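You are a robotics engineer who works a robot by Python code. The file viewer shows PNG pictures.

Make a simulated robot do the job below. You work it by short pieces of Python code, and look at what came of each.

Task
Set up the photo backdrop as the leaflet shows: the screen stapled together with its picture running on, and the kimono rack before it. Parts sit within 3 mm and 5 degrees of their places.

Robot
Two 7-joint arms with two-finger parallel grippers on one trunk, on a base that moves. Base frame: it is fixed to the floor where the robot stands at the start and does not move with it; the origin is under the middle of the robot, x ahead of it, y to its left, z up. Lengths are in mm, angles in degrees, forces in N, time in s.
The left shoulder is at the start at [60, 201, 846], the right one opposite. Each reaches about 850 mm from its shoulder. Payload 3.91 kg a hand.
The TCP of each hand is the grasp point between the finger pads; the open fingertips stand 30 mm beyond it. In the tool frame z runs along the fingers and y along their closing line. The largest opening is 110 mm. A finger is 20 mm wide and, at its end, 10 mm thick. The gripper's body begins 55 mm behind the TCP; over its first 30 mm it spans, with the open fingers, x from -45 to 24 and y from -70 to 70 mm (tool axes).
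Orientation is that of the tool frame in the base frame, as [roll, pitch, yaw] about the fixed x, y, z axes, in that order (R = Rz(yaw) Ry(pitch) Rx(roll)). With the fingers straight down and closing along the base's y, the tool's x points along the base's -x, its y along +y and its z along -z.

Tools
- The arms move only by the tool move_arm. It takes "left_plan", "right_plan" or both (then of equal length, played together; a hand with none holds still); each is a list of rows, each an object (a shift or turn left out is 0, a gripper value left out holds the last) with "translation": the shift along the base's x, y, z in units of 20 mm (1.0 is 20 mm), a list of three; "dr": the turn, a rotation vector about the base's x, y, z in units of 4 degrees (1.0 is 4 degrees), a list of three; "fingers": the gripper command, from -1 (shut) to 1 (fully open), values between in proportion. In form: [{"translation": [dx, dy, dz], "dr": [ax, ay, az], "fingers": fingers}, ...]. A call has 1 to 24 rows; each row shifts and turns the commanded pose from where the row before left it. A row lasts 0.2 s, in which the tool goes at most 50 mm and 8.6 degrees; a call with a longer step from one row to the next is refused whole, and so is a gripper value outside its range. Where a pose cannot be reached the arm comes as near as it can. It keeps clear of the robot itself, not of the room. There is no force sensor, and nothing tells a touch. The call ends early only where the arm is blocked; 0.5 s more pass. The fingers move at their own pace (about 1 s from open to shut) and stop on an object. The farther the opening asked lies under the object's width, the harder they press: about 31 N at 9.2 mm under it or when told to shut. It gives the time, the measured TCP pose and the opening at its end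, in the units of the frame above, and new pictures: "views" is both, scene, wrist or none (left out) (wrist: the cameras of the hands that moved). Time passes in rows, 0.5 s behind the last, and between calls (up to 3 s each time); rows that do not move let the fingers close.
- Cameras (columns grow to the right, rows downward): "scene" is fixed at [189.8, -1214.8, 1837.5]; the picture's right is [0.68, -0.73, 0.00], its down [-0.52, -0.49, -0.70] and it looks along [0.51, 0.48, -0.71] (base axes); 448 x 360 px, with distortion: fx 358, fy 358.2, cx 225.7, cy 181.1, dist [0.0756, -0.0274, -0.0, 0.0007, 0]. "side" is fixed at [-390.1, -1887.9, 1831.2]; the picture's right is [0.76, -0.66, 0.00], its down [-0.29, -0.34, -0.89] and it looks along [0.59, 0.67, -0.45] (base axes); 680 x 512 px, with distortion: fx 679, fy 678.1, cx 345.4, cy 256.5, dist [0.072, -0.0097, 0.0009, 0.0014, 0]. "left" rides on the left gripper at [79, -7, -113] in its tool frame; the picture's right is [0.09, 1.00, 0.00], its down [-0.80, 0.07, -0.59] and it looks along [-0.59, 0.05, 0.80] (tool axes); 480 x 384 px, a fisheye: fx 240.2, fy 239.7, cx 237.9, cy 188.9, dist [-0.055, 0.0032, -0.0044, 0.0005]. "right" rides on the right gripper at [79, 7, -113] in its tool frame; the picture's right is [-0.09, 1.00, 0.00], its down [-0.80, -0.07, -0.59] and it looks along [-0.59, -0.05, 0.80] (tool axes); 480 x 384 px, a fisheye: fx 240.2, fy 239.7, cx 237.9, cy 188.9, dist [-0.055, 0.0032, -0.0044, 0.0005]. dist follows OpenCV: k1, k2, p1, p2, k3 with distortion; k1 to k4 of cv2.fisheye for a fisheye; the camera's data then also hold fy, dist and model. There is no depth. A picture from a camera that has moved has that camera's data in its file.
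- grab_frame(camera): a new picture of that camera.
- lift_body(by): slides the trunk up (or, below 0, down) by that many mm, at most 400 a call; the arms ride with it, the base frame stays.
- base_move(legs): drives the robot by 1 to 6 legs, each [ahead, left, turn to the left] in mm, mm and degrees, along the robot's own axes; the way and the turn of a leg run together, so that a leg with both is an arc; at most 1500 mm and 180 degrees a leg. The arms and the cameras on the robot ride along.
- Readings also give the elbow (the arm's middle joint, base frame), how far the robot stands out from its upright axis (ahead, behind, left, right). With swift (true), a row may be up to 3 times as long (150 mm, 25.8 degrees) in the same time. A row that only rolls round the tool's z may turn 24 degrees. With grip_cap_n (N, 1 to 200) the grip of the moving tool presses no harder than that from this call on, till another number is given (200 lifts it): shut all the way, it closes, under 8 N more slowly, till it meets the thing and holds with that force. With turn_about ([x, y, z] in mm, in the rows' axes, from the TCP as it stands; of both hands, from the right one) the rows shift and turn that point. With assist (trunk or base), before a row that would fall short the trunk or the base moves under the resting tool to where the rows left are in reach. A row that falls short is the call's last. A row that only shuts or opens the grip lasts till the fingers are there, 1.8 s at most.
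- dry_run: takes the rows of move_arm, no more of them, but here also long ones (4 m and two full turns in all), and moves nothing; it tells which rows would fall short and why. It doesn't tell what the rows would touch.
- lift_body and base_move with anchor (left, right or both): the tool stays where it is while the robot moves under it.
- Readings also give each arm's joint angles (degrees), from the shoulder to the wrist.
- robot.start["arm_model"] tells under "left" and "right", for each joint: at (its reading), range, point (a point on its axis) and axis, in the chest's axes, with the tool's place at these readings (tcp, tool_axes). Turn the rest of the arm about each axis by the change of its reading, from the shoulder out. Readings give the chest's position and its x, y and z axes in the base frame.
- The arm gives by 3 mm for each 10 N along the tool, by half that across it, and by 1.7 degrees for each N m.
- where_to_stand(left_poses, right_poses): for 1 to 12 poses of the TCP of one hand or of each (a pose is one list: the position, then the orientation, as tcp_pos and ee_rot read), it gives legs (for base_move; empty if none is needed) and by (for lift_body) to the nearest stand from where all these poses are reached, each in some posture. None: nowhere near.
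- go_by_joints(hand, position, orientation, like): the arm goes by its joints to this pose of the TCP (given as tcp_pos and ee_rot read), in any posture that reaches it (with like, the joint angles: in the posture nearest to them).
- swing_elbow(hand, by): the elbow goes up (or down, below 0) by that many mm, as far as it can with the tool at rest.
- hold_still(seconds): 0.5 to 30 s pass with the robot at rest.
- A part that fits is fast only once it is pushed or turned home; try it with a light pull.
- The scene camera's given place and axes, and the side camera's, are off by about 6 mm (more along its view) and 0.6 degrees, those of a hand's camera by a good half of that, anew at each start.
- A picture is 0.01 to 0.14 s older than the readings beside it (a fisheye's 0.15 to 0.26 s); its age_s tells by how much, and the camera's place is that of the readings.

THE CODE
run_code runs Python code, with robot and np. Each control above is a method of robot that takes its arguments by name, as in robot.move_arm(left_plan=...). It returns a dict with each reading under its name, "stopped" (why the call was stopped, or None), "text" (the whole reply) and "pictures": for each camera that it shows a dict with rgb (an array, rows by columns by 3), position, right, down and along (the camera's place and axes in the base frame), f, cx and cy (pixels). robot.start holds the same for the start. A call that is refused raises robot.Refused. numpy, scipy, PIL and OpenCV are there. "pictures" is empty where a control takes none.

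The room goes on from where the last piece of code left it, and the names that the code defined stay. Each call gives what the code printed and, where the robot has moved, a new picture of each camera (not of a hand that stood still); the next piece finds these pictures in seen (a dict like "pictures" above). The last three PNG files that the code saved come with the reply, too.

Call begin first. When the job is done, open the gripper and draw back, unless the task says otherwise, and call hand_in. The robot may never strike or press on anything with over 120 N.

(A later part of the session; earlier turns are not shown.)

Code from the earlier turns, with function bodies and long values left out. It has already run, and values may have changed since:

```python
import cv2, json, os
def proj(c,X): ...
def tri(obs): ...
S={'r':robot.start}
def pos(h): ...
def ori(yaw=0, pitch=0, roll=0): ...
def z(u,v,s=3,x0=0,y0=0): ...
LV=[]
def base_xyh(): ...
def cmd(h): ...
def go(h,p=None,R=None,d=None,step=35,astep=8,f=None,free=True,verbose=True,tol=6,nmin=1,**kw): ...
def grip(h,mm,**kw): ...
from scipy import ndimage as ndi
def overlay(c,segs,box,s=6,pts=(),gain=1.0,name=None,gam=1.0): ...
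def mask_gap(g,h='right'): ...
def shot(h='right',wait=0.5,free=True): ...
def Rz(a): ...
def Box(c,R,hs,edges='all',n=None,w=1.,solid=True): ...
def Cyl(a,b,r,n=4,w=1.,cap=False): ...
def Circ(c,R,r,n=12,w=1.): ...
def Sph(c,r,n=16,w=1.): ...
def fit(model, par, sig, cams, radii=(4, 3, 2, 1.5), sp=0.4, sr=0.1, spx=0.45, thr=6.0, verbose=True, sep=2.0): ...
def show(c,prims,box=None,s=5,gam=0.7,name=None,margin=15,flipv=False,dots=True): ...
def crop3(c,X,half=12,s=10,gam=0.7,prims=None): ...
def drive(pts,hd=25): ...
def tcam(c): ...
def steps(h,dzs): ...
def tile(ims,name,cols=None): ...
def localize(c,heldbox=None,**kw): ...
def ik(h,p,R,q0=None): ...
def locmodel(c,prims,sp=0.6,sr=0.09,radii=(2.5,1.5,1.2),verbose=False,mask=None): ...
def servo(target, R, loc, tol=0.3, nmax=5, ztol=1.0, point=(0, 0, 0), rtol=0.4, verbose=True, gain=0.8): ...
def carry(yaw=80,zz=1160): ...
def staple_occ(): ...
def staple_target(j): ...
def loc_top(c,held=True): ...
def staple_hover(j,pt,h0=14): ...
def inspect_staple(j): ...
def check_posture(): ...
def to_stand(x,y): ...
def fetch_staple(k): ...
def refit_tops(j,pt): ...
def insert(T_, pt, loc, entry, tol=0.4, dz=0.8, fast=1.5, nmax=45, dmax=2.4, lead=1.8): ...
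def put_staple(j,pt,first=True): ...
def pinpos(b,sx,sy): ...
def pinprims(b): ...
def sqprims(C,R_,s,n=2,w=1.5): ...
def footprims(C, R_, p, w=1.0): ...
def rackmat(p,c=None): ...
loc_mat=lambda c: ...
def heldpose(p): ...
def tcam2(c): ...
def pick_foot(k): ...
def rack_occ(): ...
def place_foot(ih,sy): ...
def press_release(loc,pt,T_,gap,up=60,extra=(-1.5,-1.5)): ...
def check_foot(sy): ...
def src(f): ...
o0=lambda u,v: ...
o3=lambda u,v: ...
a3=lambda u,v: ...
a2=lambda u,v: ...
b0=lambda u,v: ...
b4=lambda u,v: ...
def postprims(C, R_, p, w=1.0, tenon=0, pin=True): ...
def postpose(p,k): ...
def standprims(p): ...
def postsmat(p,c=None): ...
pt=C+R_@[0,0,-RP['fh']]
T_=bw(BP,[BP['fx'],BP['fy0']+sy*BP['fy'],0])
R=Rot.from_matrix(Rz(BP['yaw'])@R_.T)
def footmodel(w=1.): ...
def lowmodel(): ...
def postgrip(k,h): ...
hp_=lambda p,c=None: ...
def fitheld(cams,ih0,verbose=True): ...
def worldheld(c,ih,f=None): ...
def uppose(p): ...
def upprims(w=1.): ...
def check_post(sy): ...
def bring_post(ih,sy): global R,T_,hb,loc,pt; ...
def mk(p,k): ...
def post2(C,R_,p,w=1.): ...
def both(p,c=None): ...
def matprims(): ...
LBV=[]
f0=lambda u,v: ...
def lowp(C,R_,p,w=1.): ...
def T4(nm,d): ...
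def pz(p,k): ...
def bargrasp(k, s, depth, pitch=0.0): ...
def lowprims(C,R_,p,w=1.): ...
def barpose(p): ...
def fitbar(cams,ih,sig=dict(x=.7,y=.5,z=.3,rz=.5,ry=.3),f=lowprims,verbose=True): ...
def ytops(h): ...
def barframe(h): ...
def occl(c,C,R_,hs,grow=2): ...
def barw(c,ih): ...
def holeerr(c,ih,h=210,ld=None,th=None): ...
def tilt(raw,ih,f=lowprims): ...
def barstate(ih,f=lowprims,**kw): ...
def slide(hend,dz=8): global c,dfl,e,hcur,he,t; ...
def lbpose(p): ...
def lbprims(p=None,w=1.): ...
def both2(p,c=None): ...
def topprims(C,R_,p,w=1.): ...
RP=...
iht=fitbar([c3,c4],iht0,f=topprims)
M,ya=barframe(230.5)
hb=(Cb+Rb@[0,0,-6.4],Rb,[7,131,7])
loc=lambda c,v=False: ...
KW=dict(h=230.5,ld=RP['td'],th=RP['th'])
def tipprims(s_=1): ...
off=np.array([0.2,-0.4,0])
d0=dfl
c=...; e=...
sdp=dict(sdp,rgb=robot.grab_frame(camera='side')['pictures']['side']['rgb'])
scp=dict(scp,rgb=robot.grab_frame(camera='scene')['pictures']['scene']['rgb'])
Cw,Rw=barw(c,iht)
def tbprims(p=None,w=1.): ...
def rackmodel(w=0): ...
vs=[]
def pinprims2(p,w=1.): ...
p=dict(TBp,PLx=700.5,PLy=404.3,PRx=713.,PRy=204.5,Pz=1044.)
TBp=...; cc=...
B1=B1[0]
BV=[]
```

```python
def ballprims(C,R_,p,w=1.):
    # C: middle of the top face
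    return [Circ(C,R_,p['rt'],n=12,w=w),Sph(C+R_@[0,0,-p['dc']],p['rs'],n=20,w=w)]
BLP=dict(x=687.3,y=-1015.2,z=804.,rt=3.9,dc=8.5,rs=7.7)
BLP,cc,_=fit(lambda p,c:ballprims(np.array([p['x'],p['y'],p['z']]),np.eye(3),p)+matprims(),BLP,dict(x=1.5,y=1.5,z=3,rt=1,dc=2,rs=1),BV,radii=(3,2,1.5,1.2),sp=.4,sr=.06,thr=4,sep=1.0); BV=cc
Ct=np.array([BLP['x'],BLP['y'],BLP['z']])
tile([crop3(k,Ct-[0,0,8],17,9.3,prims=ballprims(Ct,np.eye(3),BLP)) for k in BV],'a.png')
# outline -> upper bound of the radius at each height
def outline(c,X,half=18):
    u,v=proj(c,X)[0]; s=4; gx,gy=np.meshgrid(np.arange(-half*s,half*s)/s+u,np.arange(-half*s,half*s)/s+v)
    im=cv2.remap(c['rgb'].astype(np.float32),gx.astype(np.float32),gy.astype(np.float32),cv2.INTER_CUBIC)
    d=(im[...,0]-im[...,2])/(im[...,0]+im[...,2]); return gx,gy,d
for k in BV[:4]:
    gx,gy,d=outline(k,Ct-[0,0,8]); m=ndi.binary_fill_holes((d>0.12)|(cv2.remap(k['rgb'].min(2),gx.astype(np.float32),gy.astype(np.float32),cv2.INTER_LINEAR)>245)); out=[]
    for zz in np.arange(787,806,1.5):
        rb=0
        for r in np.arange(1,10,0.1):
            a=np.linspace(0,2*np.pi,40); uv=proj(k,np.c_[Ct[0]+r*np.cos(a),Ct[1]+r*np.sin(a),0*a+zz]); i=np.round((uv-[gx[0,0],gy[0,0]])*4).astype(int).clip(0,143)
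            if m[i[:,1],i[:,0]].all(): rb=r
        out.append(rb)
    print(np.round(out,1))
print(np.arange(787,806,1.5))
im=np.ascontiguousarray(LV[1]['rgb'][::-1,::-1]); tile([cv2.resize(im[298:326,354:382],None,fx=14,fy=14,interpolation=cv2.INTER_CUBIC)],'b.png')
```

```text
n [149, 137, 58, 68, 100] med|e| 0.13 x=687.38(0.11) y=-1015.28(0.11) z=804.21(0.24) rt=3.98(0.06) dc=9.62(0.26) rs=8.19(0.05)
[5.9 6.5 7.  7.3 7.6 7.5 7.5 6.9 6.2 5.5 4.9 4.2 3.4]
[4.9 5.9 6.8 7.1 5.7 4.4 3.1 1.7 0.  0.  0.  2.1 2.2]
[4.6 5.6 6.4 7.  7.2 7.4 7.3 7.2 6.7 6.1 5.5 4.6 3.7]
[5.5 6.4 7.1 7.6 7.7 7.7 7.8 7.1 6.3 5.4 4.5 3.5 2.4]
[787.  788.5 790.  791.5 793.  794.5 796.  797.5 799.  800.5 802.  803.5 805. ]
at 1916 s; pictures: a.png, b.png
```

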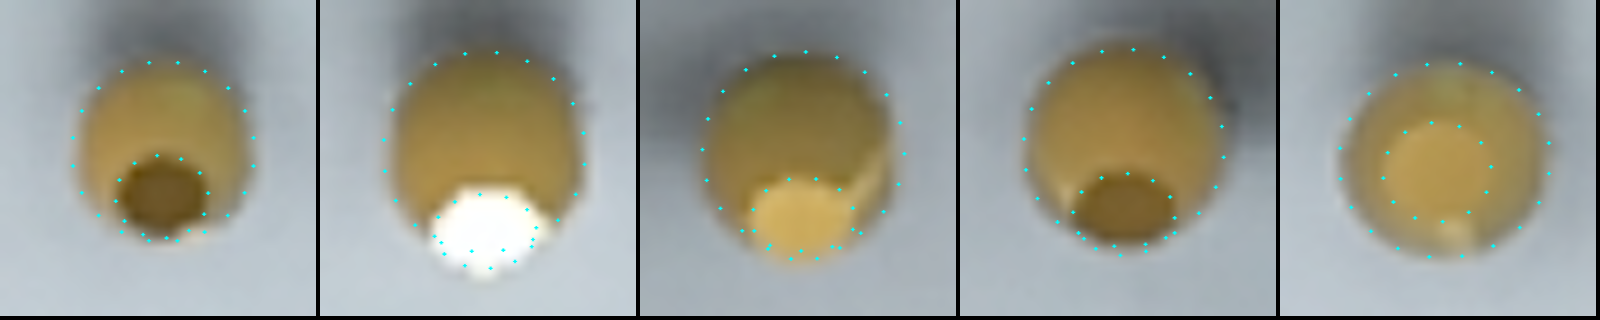

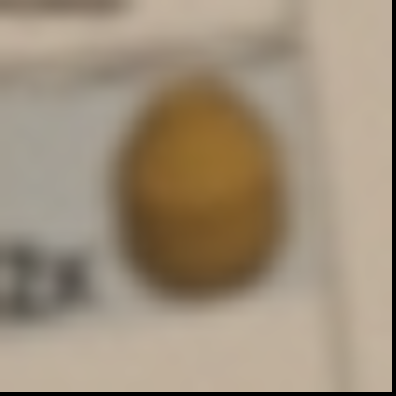

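```python
def pick_ball(Ct,yaw,model,gap=28):
    R=ori(yaw); g=np.array([0,0.1,14.6]); lb=lambda c:locmodel(c,model()+ballprims(Ct,np.eye(3),BLP,w=2.5)); grip('right',gap,grip_cap_n=200)
    go('right',Ct+[0,0,70],R,verbose=False,tol=9); go('right',Ct+[0,0,46],R,step=12,verbose=False,tol=9)
    c0=servo(Ct+[0,0,26],R,lb,tol=0.8,point=g,rtol=0.4); go('right',d=[0,0,-21],step=6,free=False,verbose=False)
    c1=servo(Ct+[0,0,4],R,lb,tol=0.5,point=g,rtol=0.7); go('right',d=[0,0,-4-c1['e'][2]],step=3,free=False,verbose=False); c1=lb(shot(free=False)); print(c1['T'][0]+c1['T'][1].apply(g)-Ct,pos('right')-cmd('right')['p'])
    gp=grip('right',0); c2=shot(free=False); pin=c1['T'][1].inv().apply(Ct-c1['T'][0]); print('gap',gp,pin); assert 13<gp<18
    steps('right',[3,5]); go('right',d=[0,0,45],step=12,verbose=False); c3=shot(); go('right',d=[-20,0,50],step=20,verbose=False,tol=9); c4=shot()
    return dict(x=pin[0],y=0.1,z=pin[2],rx=0.,ry=0.,rz=0.),[c1,c2,c3,c4]
def fitball(cams,ih,sig=dict(x=.7,y=.4,z=.3),verbose=True):
    ks=[]
    for k in cams:
        k=tcam2(k); m=np.zeros((384,480),np.uint8); m[:205]=1; k['mask']=m; ks.append(k)
    return fit(lambda p,c:ballprims(*heldpose(p),BLP),ih,sig,ks,radii=(2.5,1.5,1.2),thr=4,sep=1.0,verbose=verbose)[0]
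ihb0,cs=pick_ball(Ct,0,matprims)
for k in cs: fitball([k],ihb0)
ihb=fitball(cs[2:],ihb0)
tile([show(tcam2(k),ballprims(*heldpose(ihb),BLP),(210,135,260,190),8,dots=d) for d in(True,False) for k in cs],'a.png',4)
```

```text
e [-0.37  0.23  5.58] r [ 0.23 -0.08  0.13]
  e [0.58 0.17 1.81] r [ 0.19 -0.09  0.12]
  e [-0.13  0.24 -0.44] r [ 0.24 -0.06  0.15]
  e [-0.47  0.89  0.03] r [ 0.21 -0.15  0.14]
  e [-0.62  0.05  0.89] r [ 0.21 -0.17  0.13]
  e [ 0.79 -0.17  0.08] r [ 0.23 -0.11  0.16]
  e [ 0.81 -0.18  0.16] r [ 0.22 -0.16  0.17]
  e [-0.39  0.48 -0.87] r [ 0.22 -0.16  0.15]
[-1.11  0.18  0.96] [-1.01  0.59 -0.14]
gap 14.4 [-1.11 -0.09 15.56]
822.2/822.0 827.2/828.1
n [23] med|e| 0.19 x=-1.23(0.21) y=-0.15(0.10) z=15.55(0.29)
n [23] med|e| 0.39 x=-1.00(0.22) y=0.24(0.11) z=15.52(0.29)
n [21] med|e| 0.27 x=-1.04(0.21) y=0.26(0.11) z=15.53(0.29)
n [22] med|e| 0.26 x=-1.06(0.21) y=0.29(0.10) z=15.53(0.29)
n [21, 22] med|e| 0.26 x=-1.02(0.18) y=0.28(0.08) z=15.49(0.28)
at 1934 s; pictures: scene, right, side, a.png
```

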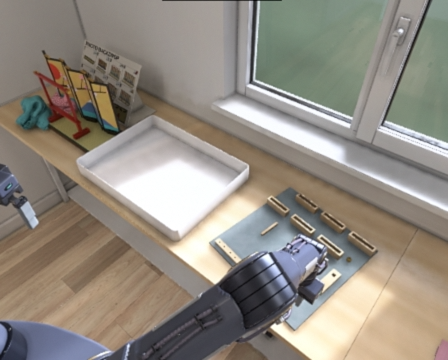

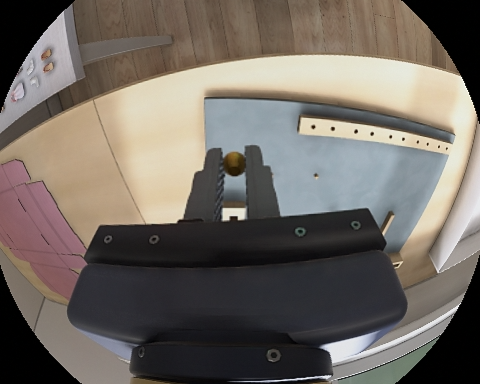

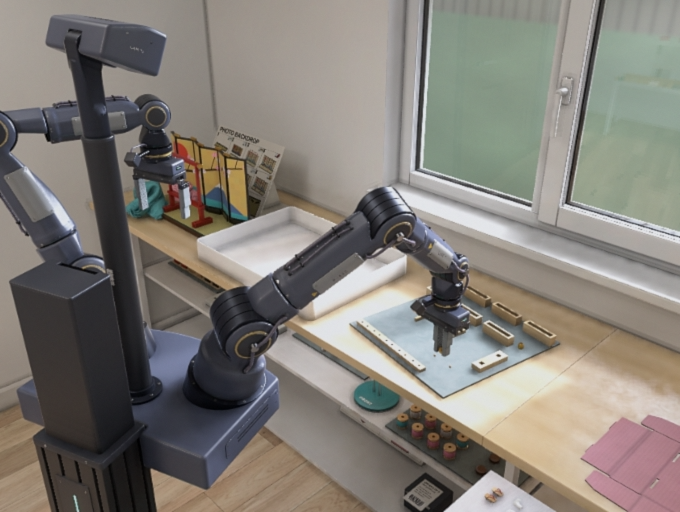

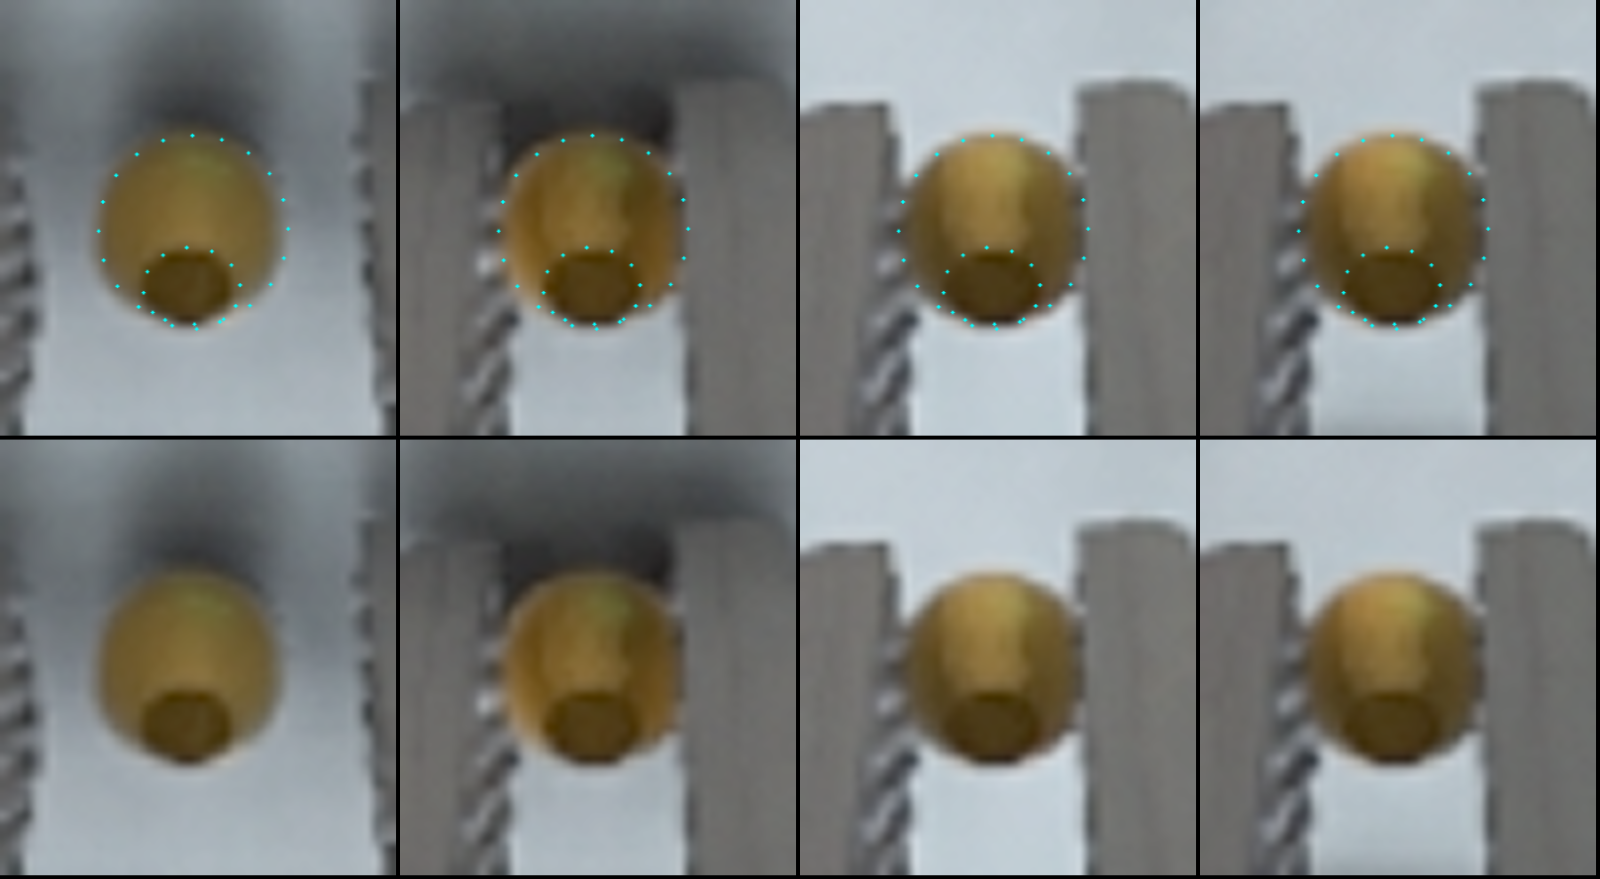

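```python
BH=17.1
def pinmodel(k,w=1.):
    X=np.array([TBp['P'+k+'x'],TBp['P'+k+'y'],0]); return [Cyl(X+[0,0,TBp['Lz']+0.5],X+[0,0,TBp['Pz']-1],2.9,n=4,w=w)]
def bring_ball(ih,k):
    global pt,hb,T_,R,loc
    carry(5,1160); check_posture(); b=base_xyh(); drive(([(255,b[1])] if b[0]>260 else [])+[(min(b[0],190),-500),(110,290)]); check_posture()
    C,R_=heldpose(ih); pt=C+R_@[0,0,-BH]; hb=(C+R_@[0,0,-8.5],R_,[7.5,7.5,9])
    T_=np.array([TBp['P'+k+'x'],TBp['P'+k+'y'],TBp['Lz']]); R=ori(3.6)
    go('right',[670,T_[1],1140],R,verbose=False,tol=9); go('right',T_-R.apply(pt)+[0,0,45],verbose=False,tol=9,step=20)
    loc=lambda c,v=False:localize(c,hb,verbose=v,model=lowmodel()+upprims(0.6)+lbprims()+tbprims(w=1.5))
    servo(T_+[0,0,36],R,loc,tol=0.8,point=pt,rtol=0.4); raw=shot(free=False); c=loc(raw,True); print('sd',np.sqrt(np.diag(c['cov']))); fitball([raw],ih)
    return c
def pinview(c,k,s=11):
    X=np.array([TBp['P'+k+'x'],TBp['P'+k+'y'],TBp['Pz']]); pr=[Circ(X,np.eye(3),2.1,n=10)]+pinmodel(k)
    return [show(c,pr,(214,112,254,172),s,dots=d) for d in(True,False)]
c=bring_ball(ihb,'L')
tile(pinview(c,'L')+[show(c,rackmodel(1),(60,20,330,220),2.6)],'a.png'); print(S['r']['right_joint angles'])
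```

```text
base [126.4 281.8  22.5] chest [127.4, 283.4, 1129.9]
  e [-0.6  -1.42  9.95] r [0.05 0.04 0.1 ]
  e [-0.42  0.27  1.53] r [0.03 0.03 0.09]
  e [-0.22  0.09 -0.17] r [0.05 0.02 0.09]
  edges 117 pts 4 med 0.11 corr [ 0.69  0.67 -0.02 -0.    0.05  0.01]
sd [0.2  0.3  0.34 0.06 0.05 0.05]
n [19] med|e| 0.41 x=-1.13(0.22) y=0.32(0.13) z=15.50(0.29)
[-6.0, 46.5, 20.1, 64.3, -33.6, 80.9, 48.2]
at 1950 s; pictures: scene, right, left, side, a.png
```

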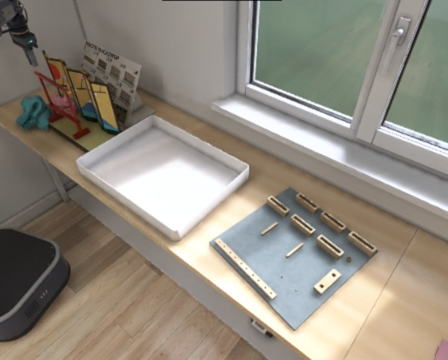

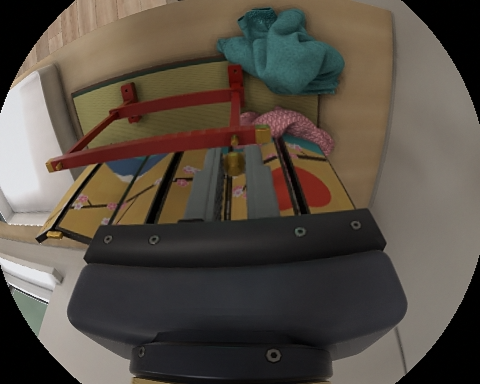

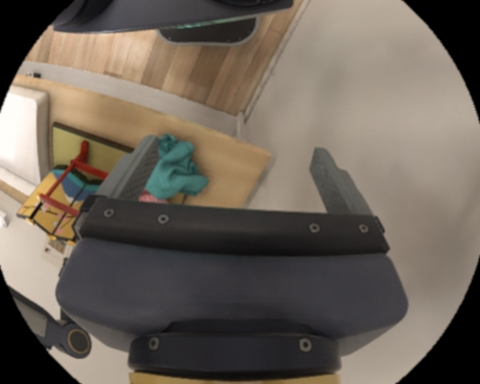

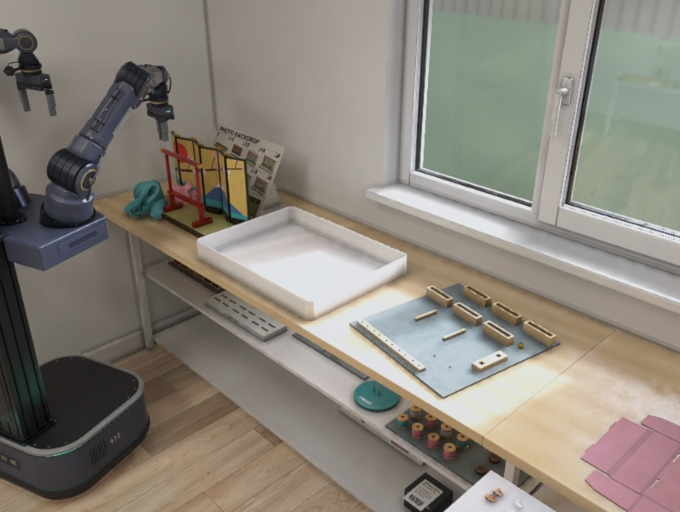

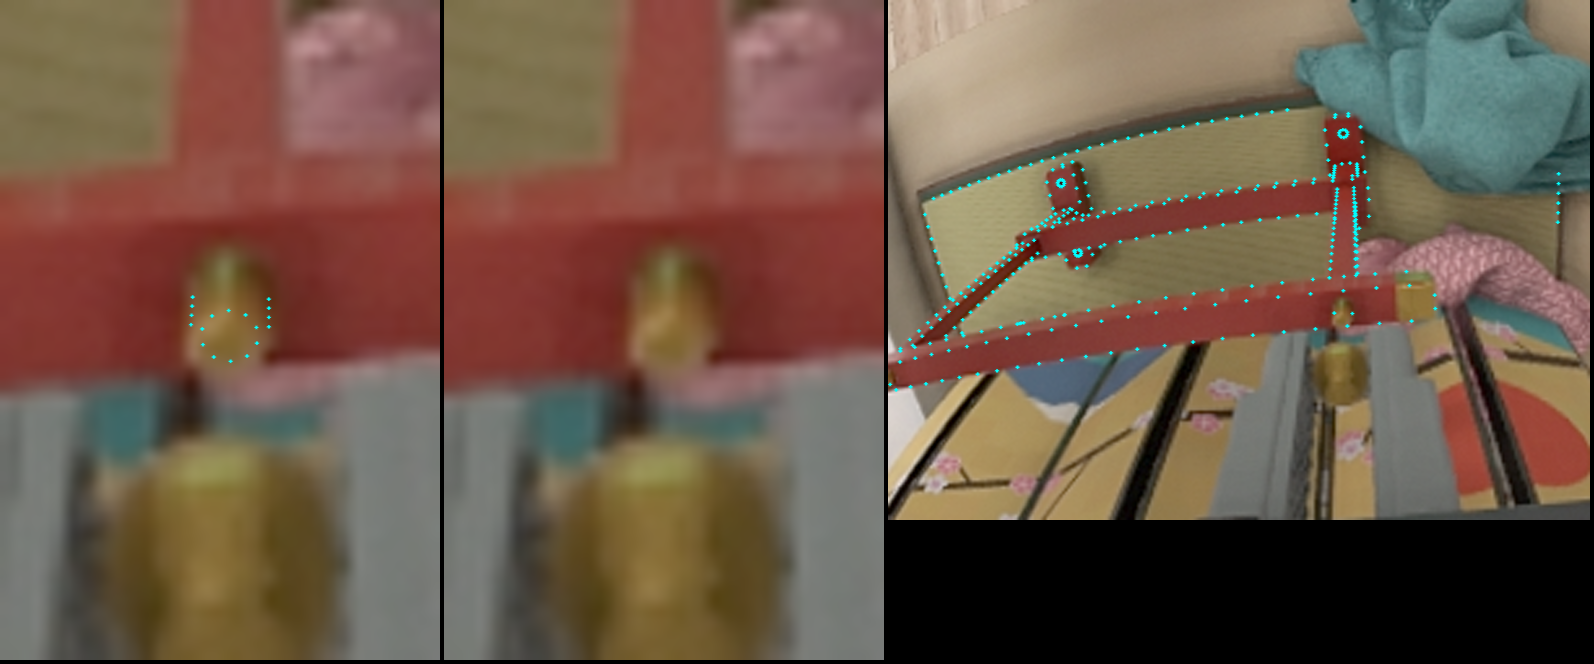

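```python
T_=T_+[0.3,0,0]
go('right',d=[0,0,-15],step=6,free=False,verbose=False)
e,c2=insert(T_,pt,loc,9.5,tol=0.4,lead=2.0,dmax=2.0,fast=1.2); print(e)
raw=shot(free=False); fitball([raw],ihb)
tile([show(tcam2(raw),ballprims(*heldpose(ihb),BLP),(205,125,265,195),9,dots=d) for d in(True,False)],'a.png')
```

```text
0.2,0.3,20.3|-0.4 0.2,0.4,16.1|-0.6 0.7,0.3,12.1|-0.6 -0.6,0.3,12.9|0.2 0.2,-0.5,13.0|0.3 0.3,-0.6,13.0|0.3 -0.3,0.4,12.1|-0.6 -0.2,0.3,12.1|-0.6 -0.0,0.2,11.4|-0.2 -0.5,-0.6,10.3|-0.5 -0.4,0.7,10.6|-0.1 0.4,0.1,11.0|0.2 -0.9,-0.0,11.4|0.6 0.3,-0.8,10.7|-0.1 -0.4,-0.0,10.7|-0.1 -0.1,-0.2,9.8|-0.2 0.3,-0.2,8.8|-0.4 1.0,0.5,8.2|-0.2 -0.2,0.6,8.6|0.3 -0.9,-0.4,9.0|0.7 0.2,0.6,9.1|0.7 -0.3,-0.1,8.2|-0.2 -0.1,-0.3,7.5|-0.0 0.2,-0.3,7.0|0.2 0.9,-0.5,5.1|-0.5 0.1,0.2,4.7|0.3 0.5,0.1,2.5|-0.7 0.5,0.0,1.9|-0.1 0.1,-0.5,1.5|0.7 0.1,-0.4,0.5|0.9 0.1,-0.1,-0.8|0.8 0.2,0.0,-0.8|2.0 0.4,0.2,-0.8|3.2
[ 0.38  0.17 -0.77]
n [18] med|e| 0.44 x=-0.67(0.22) y=0.14(0.13) z=15.53(0.29)
at 1983 s; pictures: scene, right, side, a.png
```

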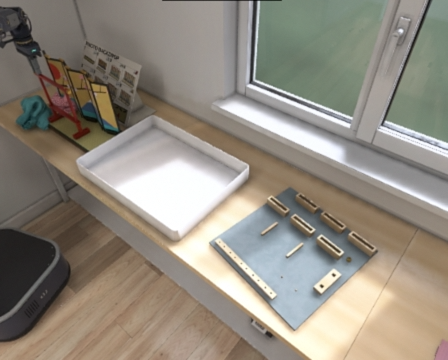

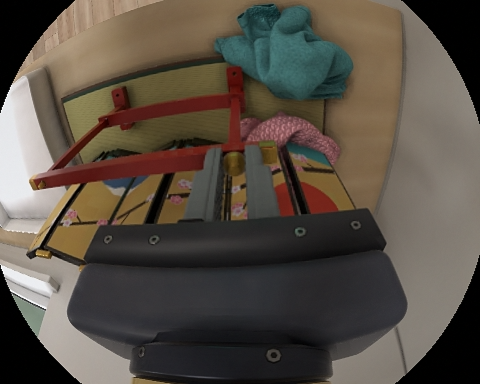

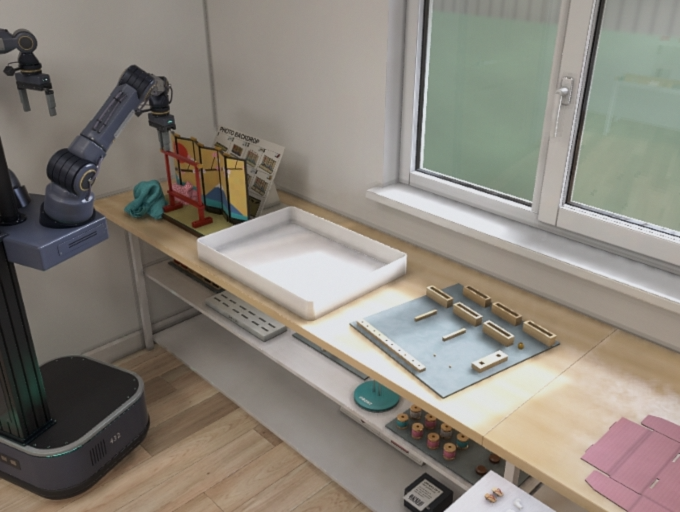

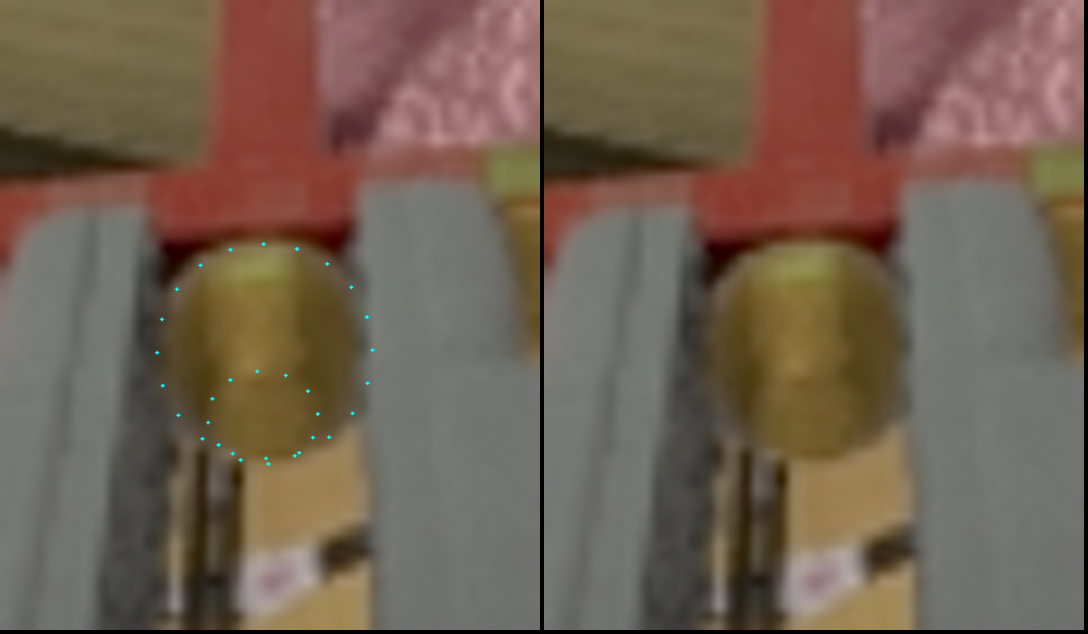

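```python
press_release(loc,pt,T_,40,up=50,extra=(-0.8,))
BALL={}
def check_ball(k):
    X=np.array([TBp['P'+k+'x'],TBp['P'+k+'y'],TBp['Lz']+BH]); vs=[]; grip('right',60)
    for d,a in(([0,0,62],(3.5,0)),([-15,0,55],(3.5,20)),([-10,0,60],(-60,5)),([-10,0,60],(60,5))):
        go('right',X+d,ori(*a),verbose=False,tol=9); c=localize(shot(),verbose=False,model=lowmodel()+upprims(0.6)+lbprims()+tbprims(w=1.5)); c['mask']=mask_gap(c['gap']); vs.append(c)
    go('right',[660,X[1]*0.5+150,1150],ori(5),verbose=False,tol=9)
    p,cc,_=fit(lambda p,c:ballprims(np.array([p['x'],p['y'],p['z']]),np.eye(3),BLP)+tbprims(),dict(x=X[0],y=X[1],z=X[2]),dict(x=1,y=1,z=2),vs,radii=(2.5,1.5,1.2),sp=.25,sr=.05,thr=4,sep=1.0)
    BALL[k]=np.array([p['x'],p['y'],p['z']]); print('ball',k,BALL[k]-X)
    return [crop3(c,X-[0,0,10],24,7,prims=ballprims(BALL[k],np.eye(3),BLP)+tbprims()) for c in cc]
tile(check_ball('L'),'a.png')
carry(10,1160); check_posture(); drive([(190,-500),(250,-780),(330,-830)]); check_posture()
B2=np.array([965,-1040,795.]); go('right',[950,-1040,1000],ori(0),verbose=False,tol=9); grip('right',70); BV2=[]
for d,a in(([0,0,100],(-6,0)),([0,-10,90],(70,5)),([40,0,90],(-6,0)),([0,-30,90],(-70,0))):
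    go('right',B2+d,ori(*a),verbose=False,tol=9); BV2.append(loc_mat(shot())); print(S['r']['right_joint angles'],BV2[-1]['dx'])
go('right',B2+[0,0,130],ori(0),verbose=False,tol=9)
tile([show(k,matprims(),(60,0,420,220),2.2) for k in BV2],'b.png',2)
```

```text
1063.3/1066.6
seated [ 0.54  0.23 -0.79]
n [91, 84, 54, 73] med|e| 0.28 x=700.96(0.17) y=404.36(0.14) z=1051.16(0.35)
ball L [ 0.78  0.08 -1.01]
base [ 337.6 -826.7   25.3] chest [342.0, -831.6, 1130.7]
[34.4, 43.3, 5.1, 83.8, -29.2, 46.0, 19.6] [ 0.11 -0.6  -0.1  -0.03 -0.01  0.03]
[50.1, 46.0, 24.3, 83.4, -40.4, 47.6, -53.5] [ 0.51 -0.27  0.88  0.11  0.16  0.03]
[34.2, 50.0, 5.9, 71.4, -28.0, 51.7, 16.6] [ 0.2  -0.02 -0.03 -0.   -0.01  0.  ]
[29.8, 44.6, -7.9, 81.5, -15.4, 43.6, 70.7] [-0.05  0.08  0.02  0.    0.01  0.01]
at 2027 s; pictures: scene, right, left, side, a.png, b.png
```

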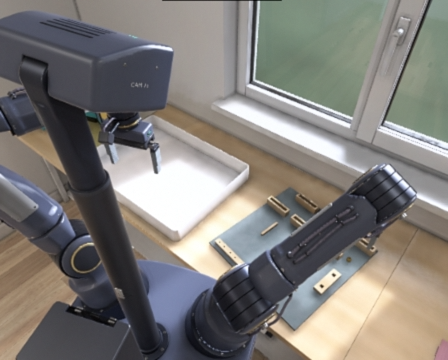

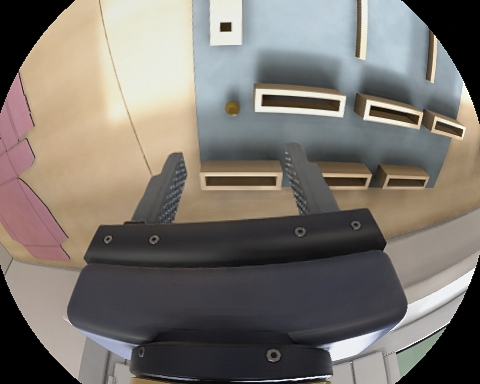

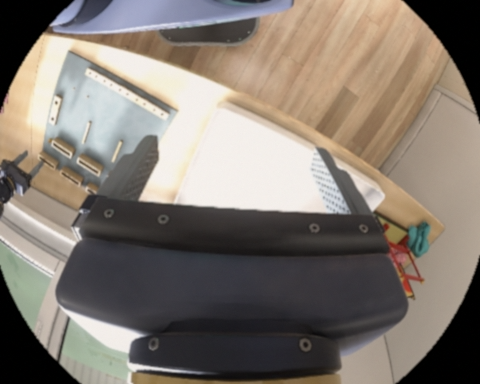

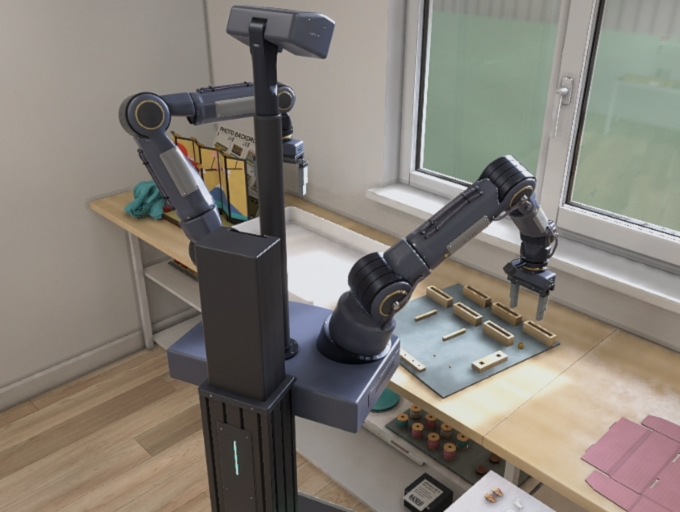

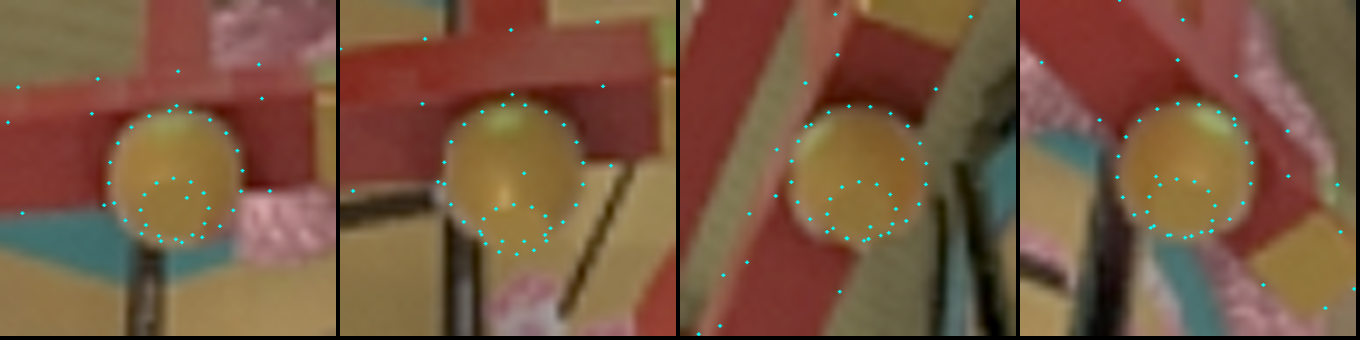

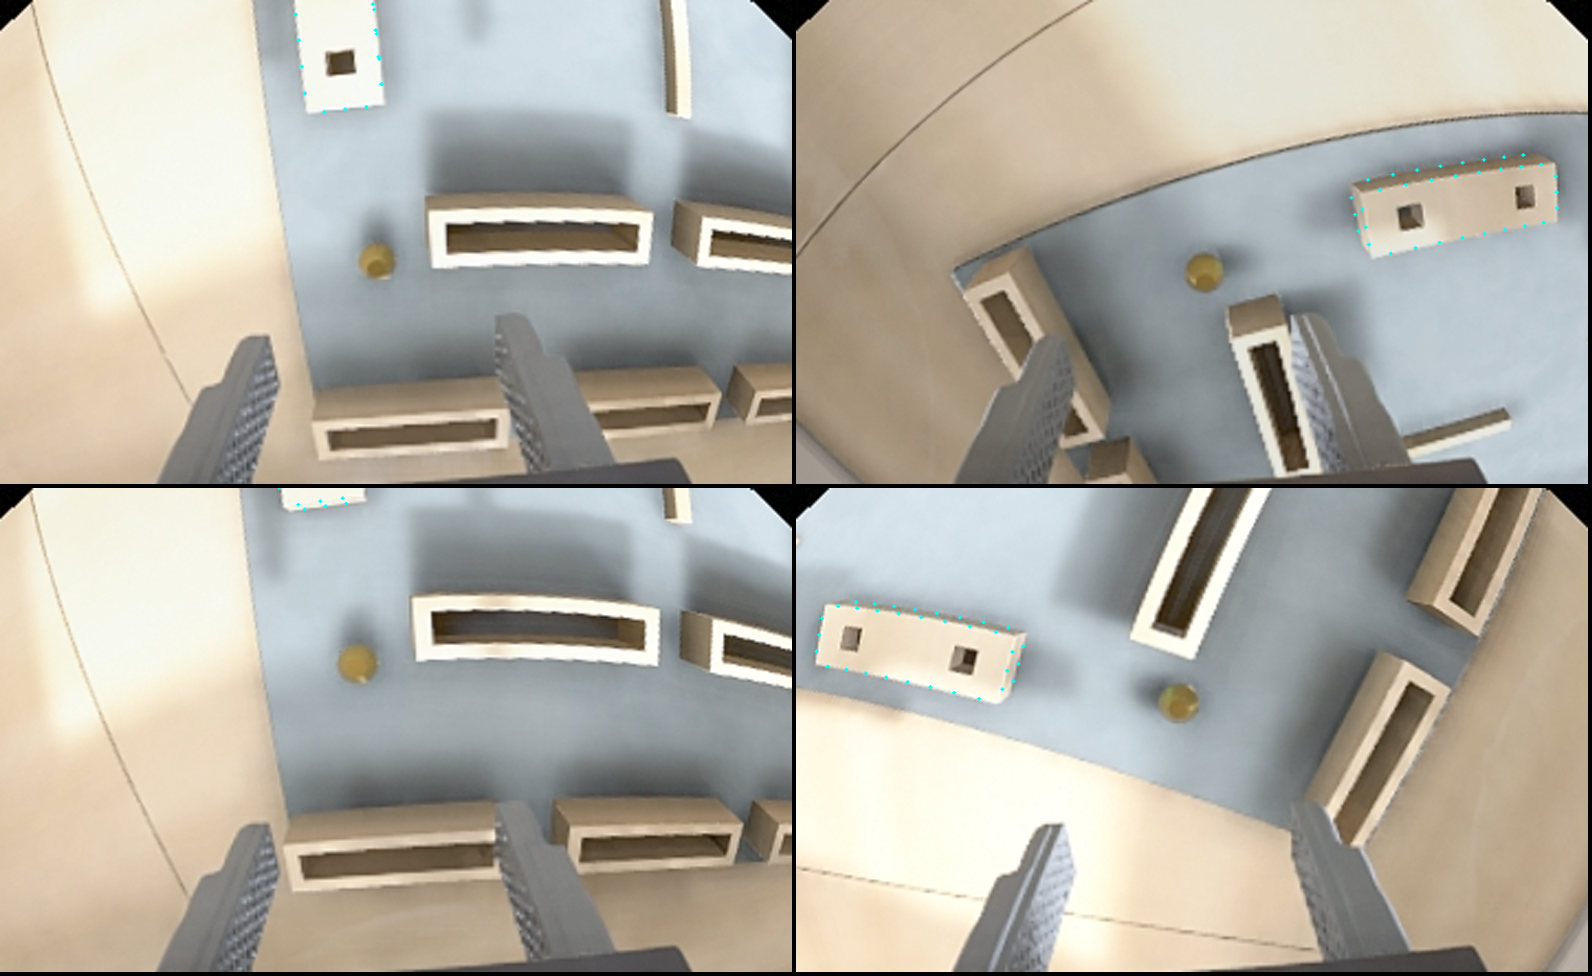

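```python
f1=lambda u,v,i:z(u-796*(i%2),v-488*(i//2),2.2,60,0)
def T2(d): return tri([(BV2[i],f1(u,v,i)) for i,(u,v) in d.items()])
B2=T2({0:(377,261),1:(1205,271),2:(357,663),3:(1179,703)}); print(B2); B2=B2[0]
ca=T2({0:(428,211),1:(1284,326),2:(412,598),3:(1130,637)}); cb=T2({0:(432,268),1:(1229,338),2:(417,660),3:(1193,658)}); cd=T2({0:(652,212),2:(659,608)}); print(ca,cb,cd)
ca,cb,cd=ca[0],cb[0],cd[0]; cm=(cb+cd)/2
def sbox(p): return [Box([p['sx'],p['sy'],p['sz']-18],Rz(p['sa']),[p['sw']/2,p['sl']/2,18],edges='all',n=(3,8,0))]
p=dict(BLP,x=B2[0],y=B2[1],z=804.2,sx=cm[0],sy=cm[1],sz=cm[2],sa=-6.4,sw=np.linalg.norm(ca-cb),sl=np.linalg.norm(ca-cd))
B2P,cc,_=fit(lambda p,c:ballprims(np.array([p['x'],p['y'],p['z']]),np.eye(3),p)+matprims()+sbox(p),p,dict(x=1.5,y=1.5,z=.4,sx=1,sy=1,sz=2,sa=.5,sw=1,sl=1),BV2,radii=(3,2,1.5,1.2),sp=.4,sr=.06,thr=4,sep=1.0)
Ct2=np.array([B2P['x'],B2P['y'],B2P['z']])
tile([crop3(k,Ct2-[0,0,8],40,4.9,prims=ballprims(Ct2,np.eye(3),BLP)+sbox(B2P)) for k in cc],'a.png')
print(ik('right',Ct2+[0,0,15],ori(83.6)))
```

```text
(array([  958.95, -1042.85,   793.62]), [[0.2, 0.0], [-0.5, 0.3], [-0.8, -0.1], [-0.2, -0.6]])
(array([  935.47, -1017.22,   815.44]), [[0.8, 0.6], [0.4, -0.3], [-0.9, -0.1], [0.1, -0.3]]) (array([  958.92, -1019.94,   814.08]), [[0.4, -0.1], [-0.1, 0.2], [-1.0, -0.1], [0.3, -0.3]]) (array([ 945.67, -924.07,  814.7 ]), [[0.7, 0.2], [-0.8, -0.2]])
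n [65, 164, 62, 74] med|e| 0.17 x=959.11(0.15) y=-1043.01(0.12) z=804.17(0.28) sx=952.99(0.16) sy=-972.62(0.21) sz=815.37(0.50) sa=-6.45(0.15) sw=22.50(0.15) sl=94.03(0.36)
(array([ 35.92,  52.93,   3.  ,  81.55, -31.51,  38.16, -68.9 ]), np.float64(7.330141017278316e-26))
at 2027 s; pictures: a.png
```

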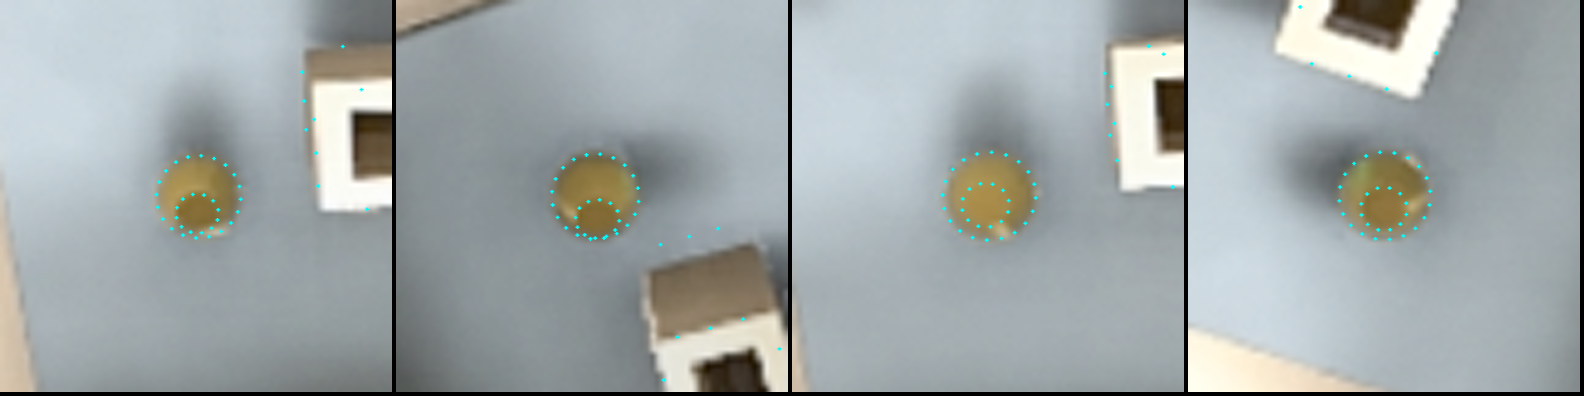

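```python
def sbox(p): return [Box([p['sx'],p['sy'],p['sz']-14.2],Rz(p['sa']),[p['sw']/2,p['sl']/2,14.2],edges='all',n=(3,8,0))]
ihb0,cs=pick_ball(Ct2,80,lambda:matprims()+sbox(B2P))
for k in cs: fitball([k],ihb0)
ihb=fitball(cs[2:],ihb0)
tile([show(tcam2(k),ballprims(*heldpose(ihb),BLP),(210,135,260,190),8,dots=d) for d in(True,False) for k in cs],'a.png',4); print(S['r']['right_joint angles'])
```

```text
e [ 1.72 -0.74  5.27] r [-0.11  0.21 -0.14]
  e [0.69 0.31 1.19] r [-0.11  0.25 -0.12]
  e [ 0.16 -0.1   0.39] r [-0.11  0.21 -0.15]
  e [-0.54  0.25  1.87] r [-0.12  0.2  -0.15]
  e [ 0.18 -0.38  0.19] r [-0.11  0.24 -0.14]
[0.08 0.1  0.39] [ 0.24 -0.76 -0.11]
gap 14.7 [ 0.11  0.16 14.99]
821.3/821.2 826.3/827.7
n [22] med|e| 0.38 x=0.15(0.22) y=0.14(0.11) z=14.98(0.29)
n [21] med|e| 0.31 x=0.44(0.22) y=0.34(0.12) z=15.03(0.29)
n [21] med|e| 0.37 x=0.08(0.21) y=0.21(0.12) z=15.04(0.29)
n [21] med|e| 0.22 x=0.53(0.20) y=0.39(0.11) z=15.05(0.29)
n [19, 21] med|e| 0.22 x=0.40(0.18) y=0.41(0.09) z=15.05(0.29)
[47.1, 39.5, 24.1, 90.4, -43.9, 51.1, -55.9]
at 2043 s; pictures: scene, right, side, a.png
```

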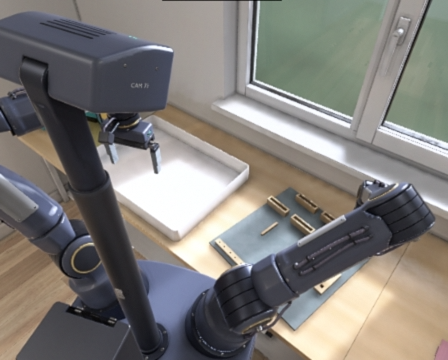

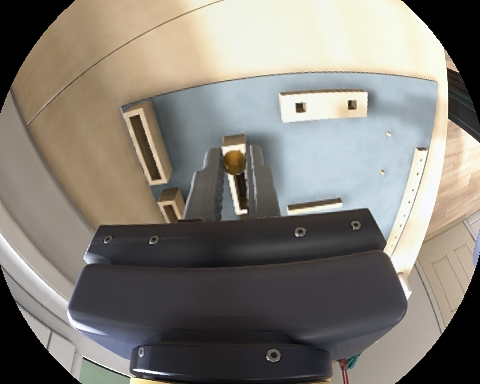

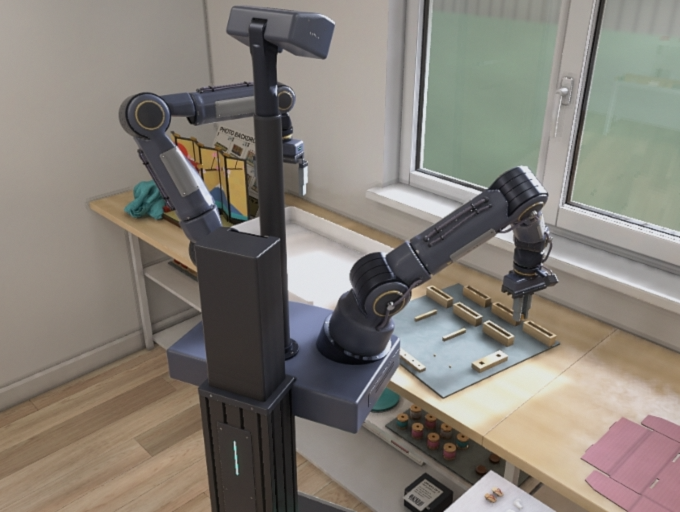

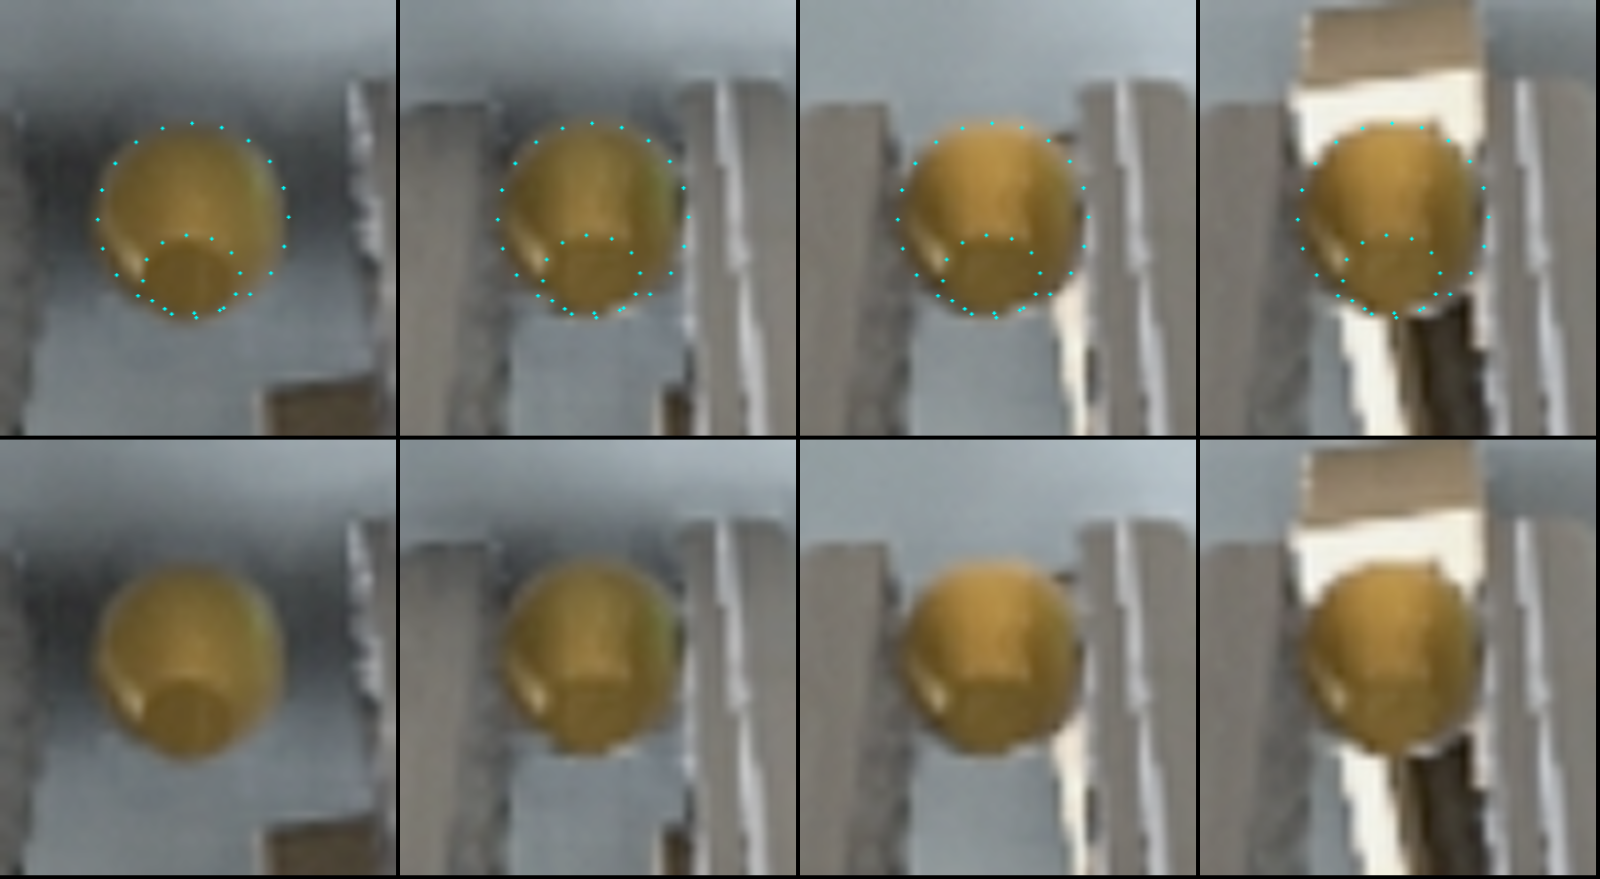

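```python
ihb.update(x=0.3,y=0.3)
c=bring_ball(ihb,'R')
tile(pinview(c,'R')+[show(c,rackmodel(1),(150,20,420,220),2.6)],'a.png'); print(S['r']['right_joint angles'])
```

```text
base [131.7 285.5  24.5] chest [133.3, 282.0, 1131.3]
  e [ 0.53 -0.45  7.4 ] r [0.05 0.   0.33]
  e [0.59 0.15 2.9 ] r [0.05 0.06 0.34]
  e [0.05 0.36 1.3 ] r [0.07 0.01 0.31]
  e [ 0.48 -0.17 -0.56] r [0.09 0.07 0.36]
  edges 132 pts 0 med 0.14 corr [-0.63  0.23  0.26  0.1   0.04  0.03]
sd [0.2  0.23 0.32 0.05 0.05 0.05]
n [21] med|e| 0.31 x=0.72(0.21) y=0.20(0.12) z=15.08(0.29)
[21.2, 26.2, 21.9, 84.2, -31.0, 73.3, 29.0]
at 2061 s; pictures: scene, right, left, side, a.png
```

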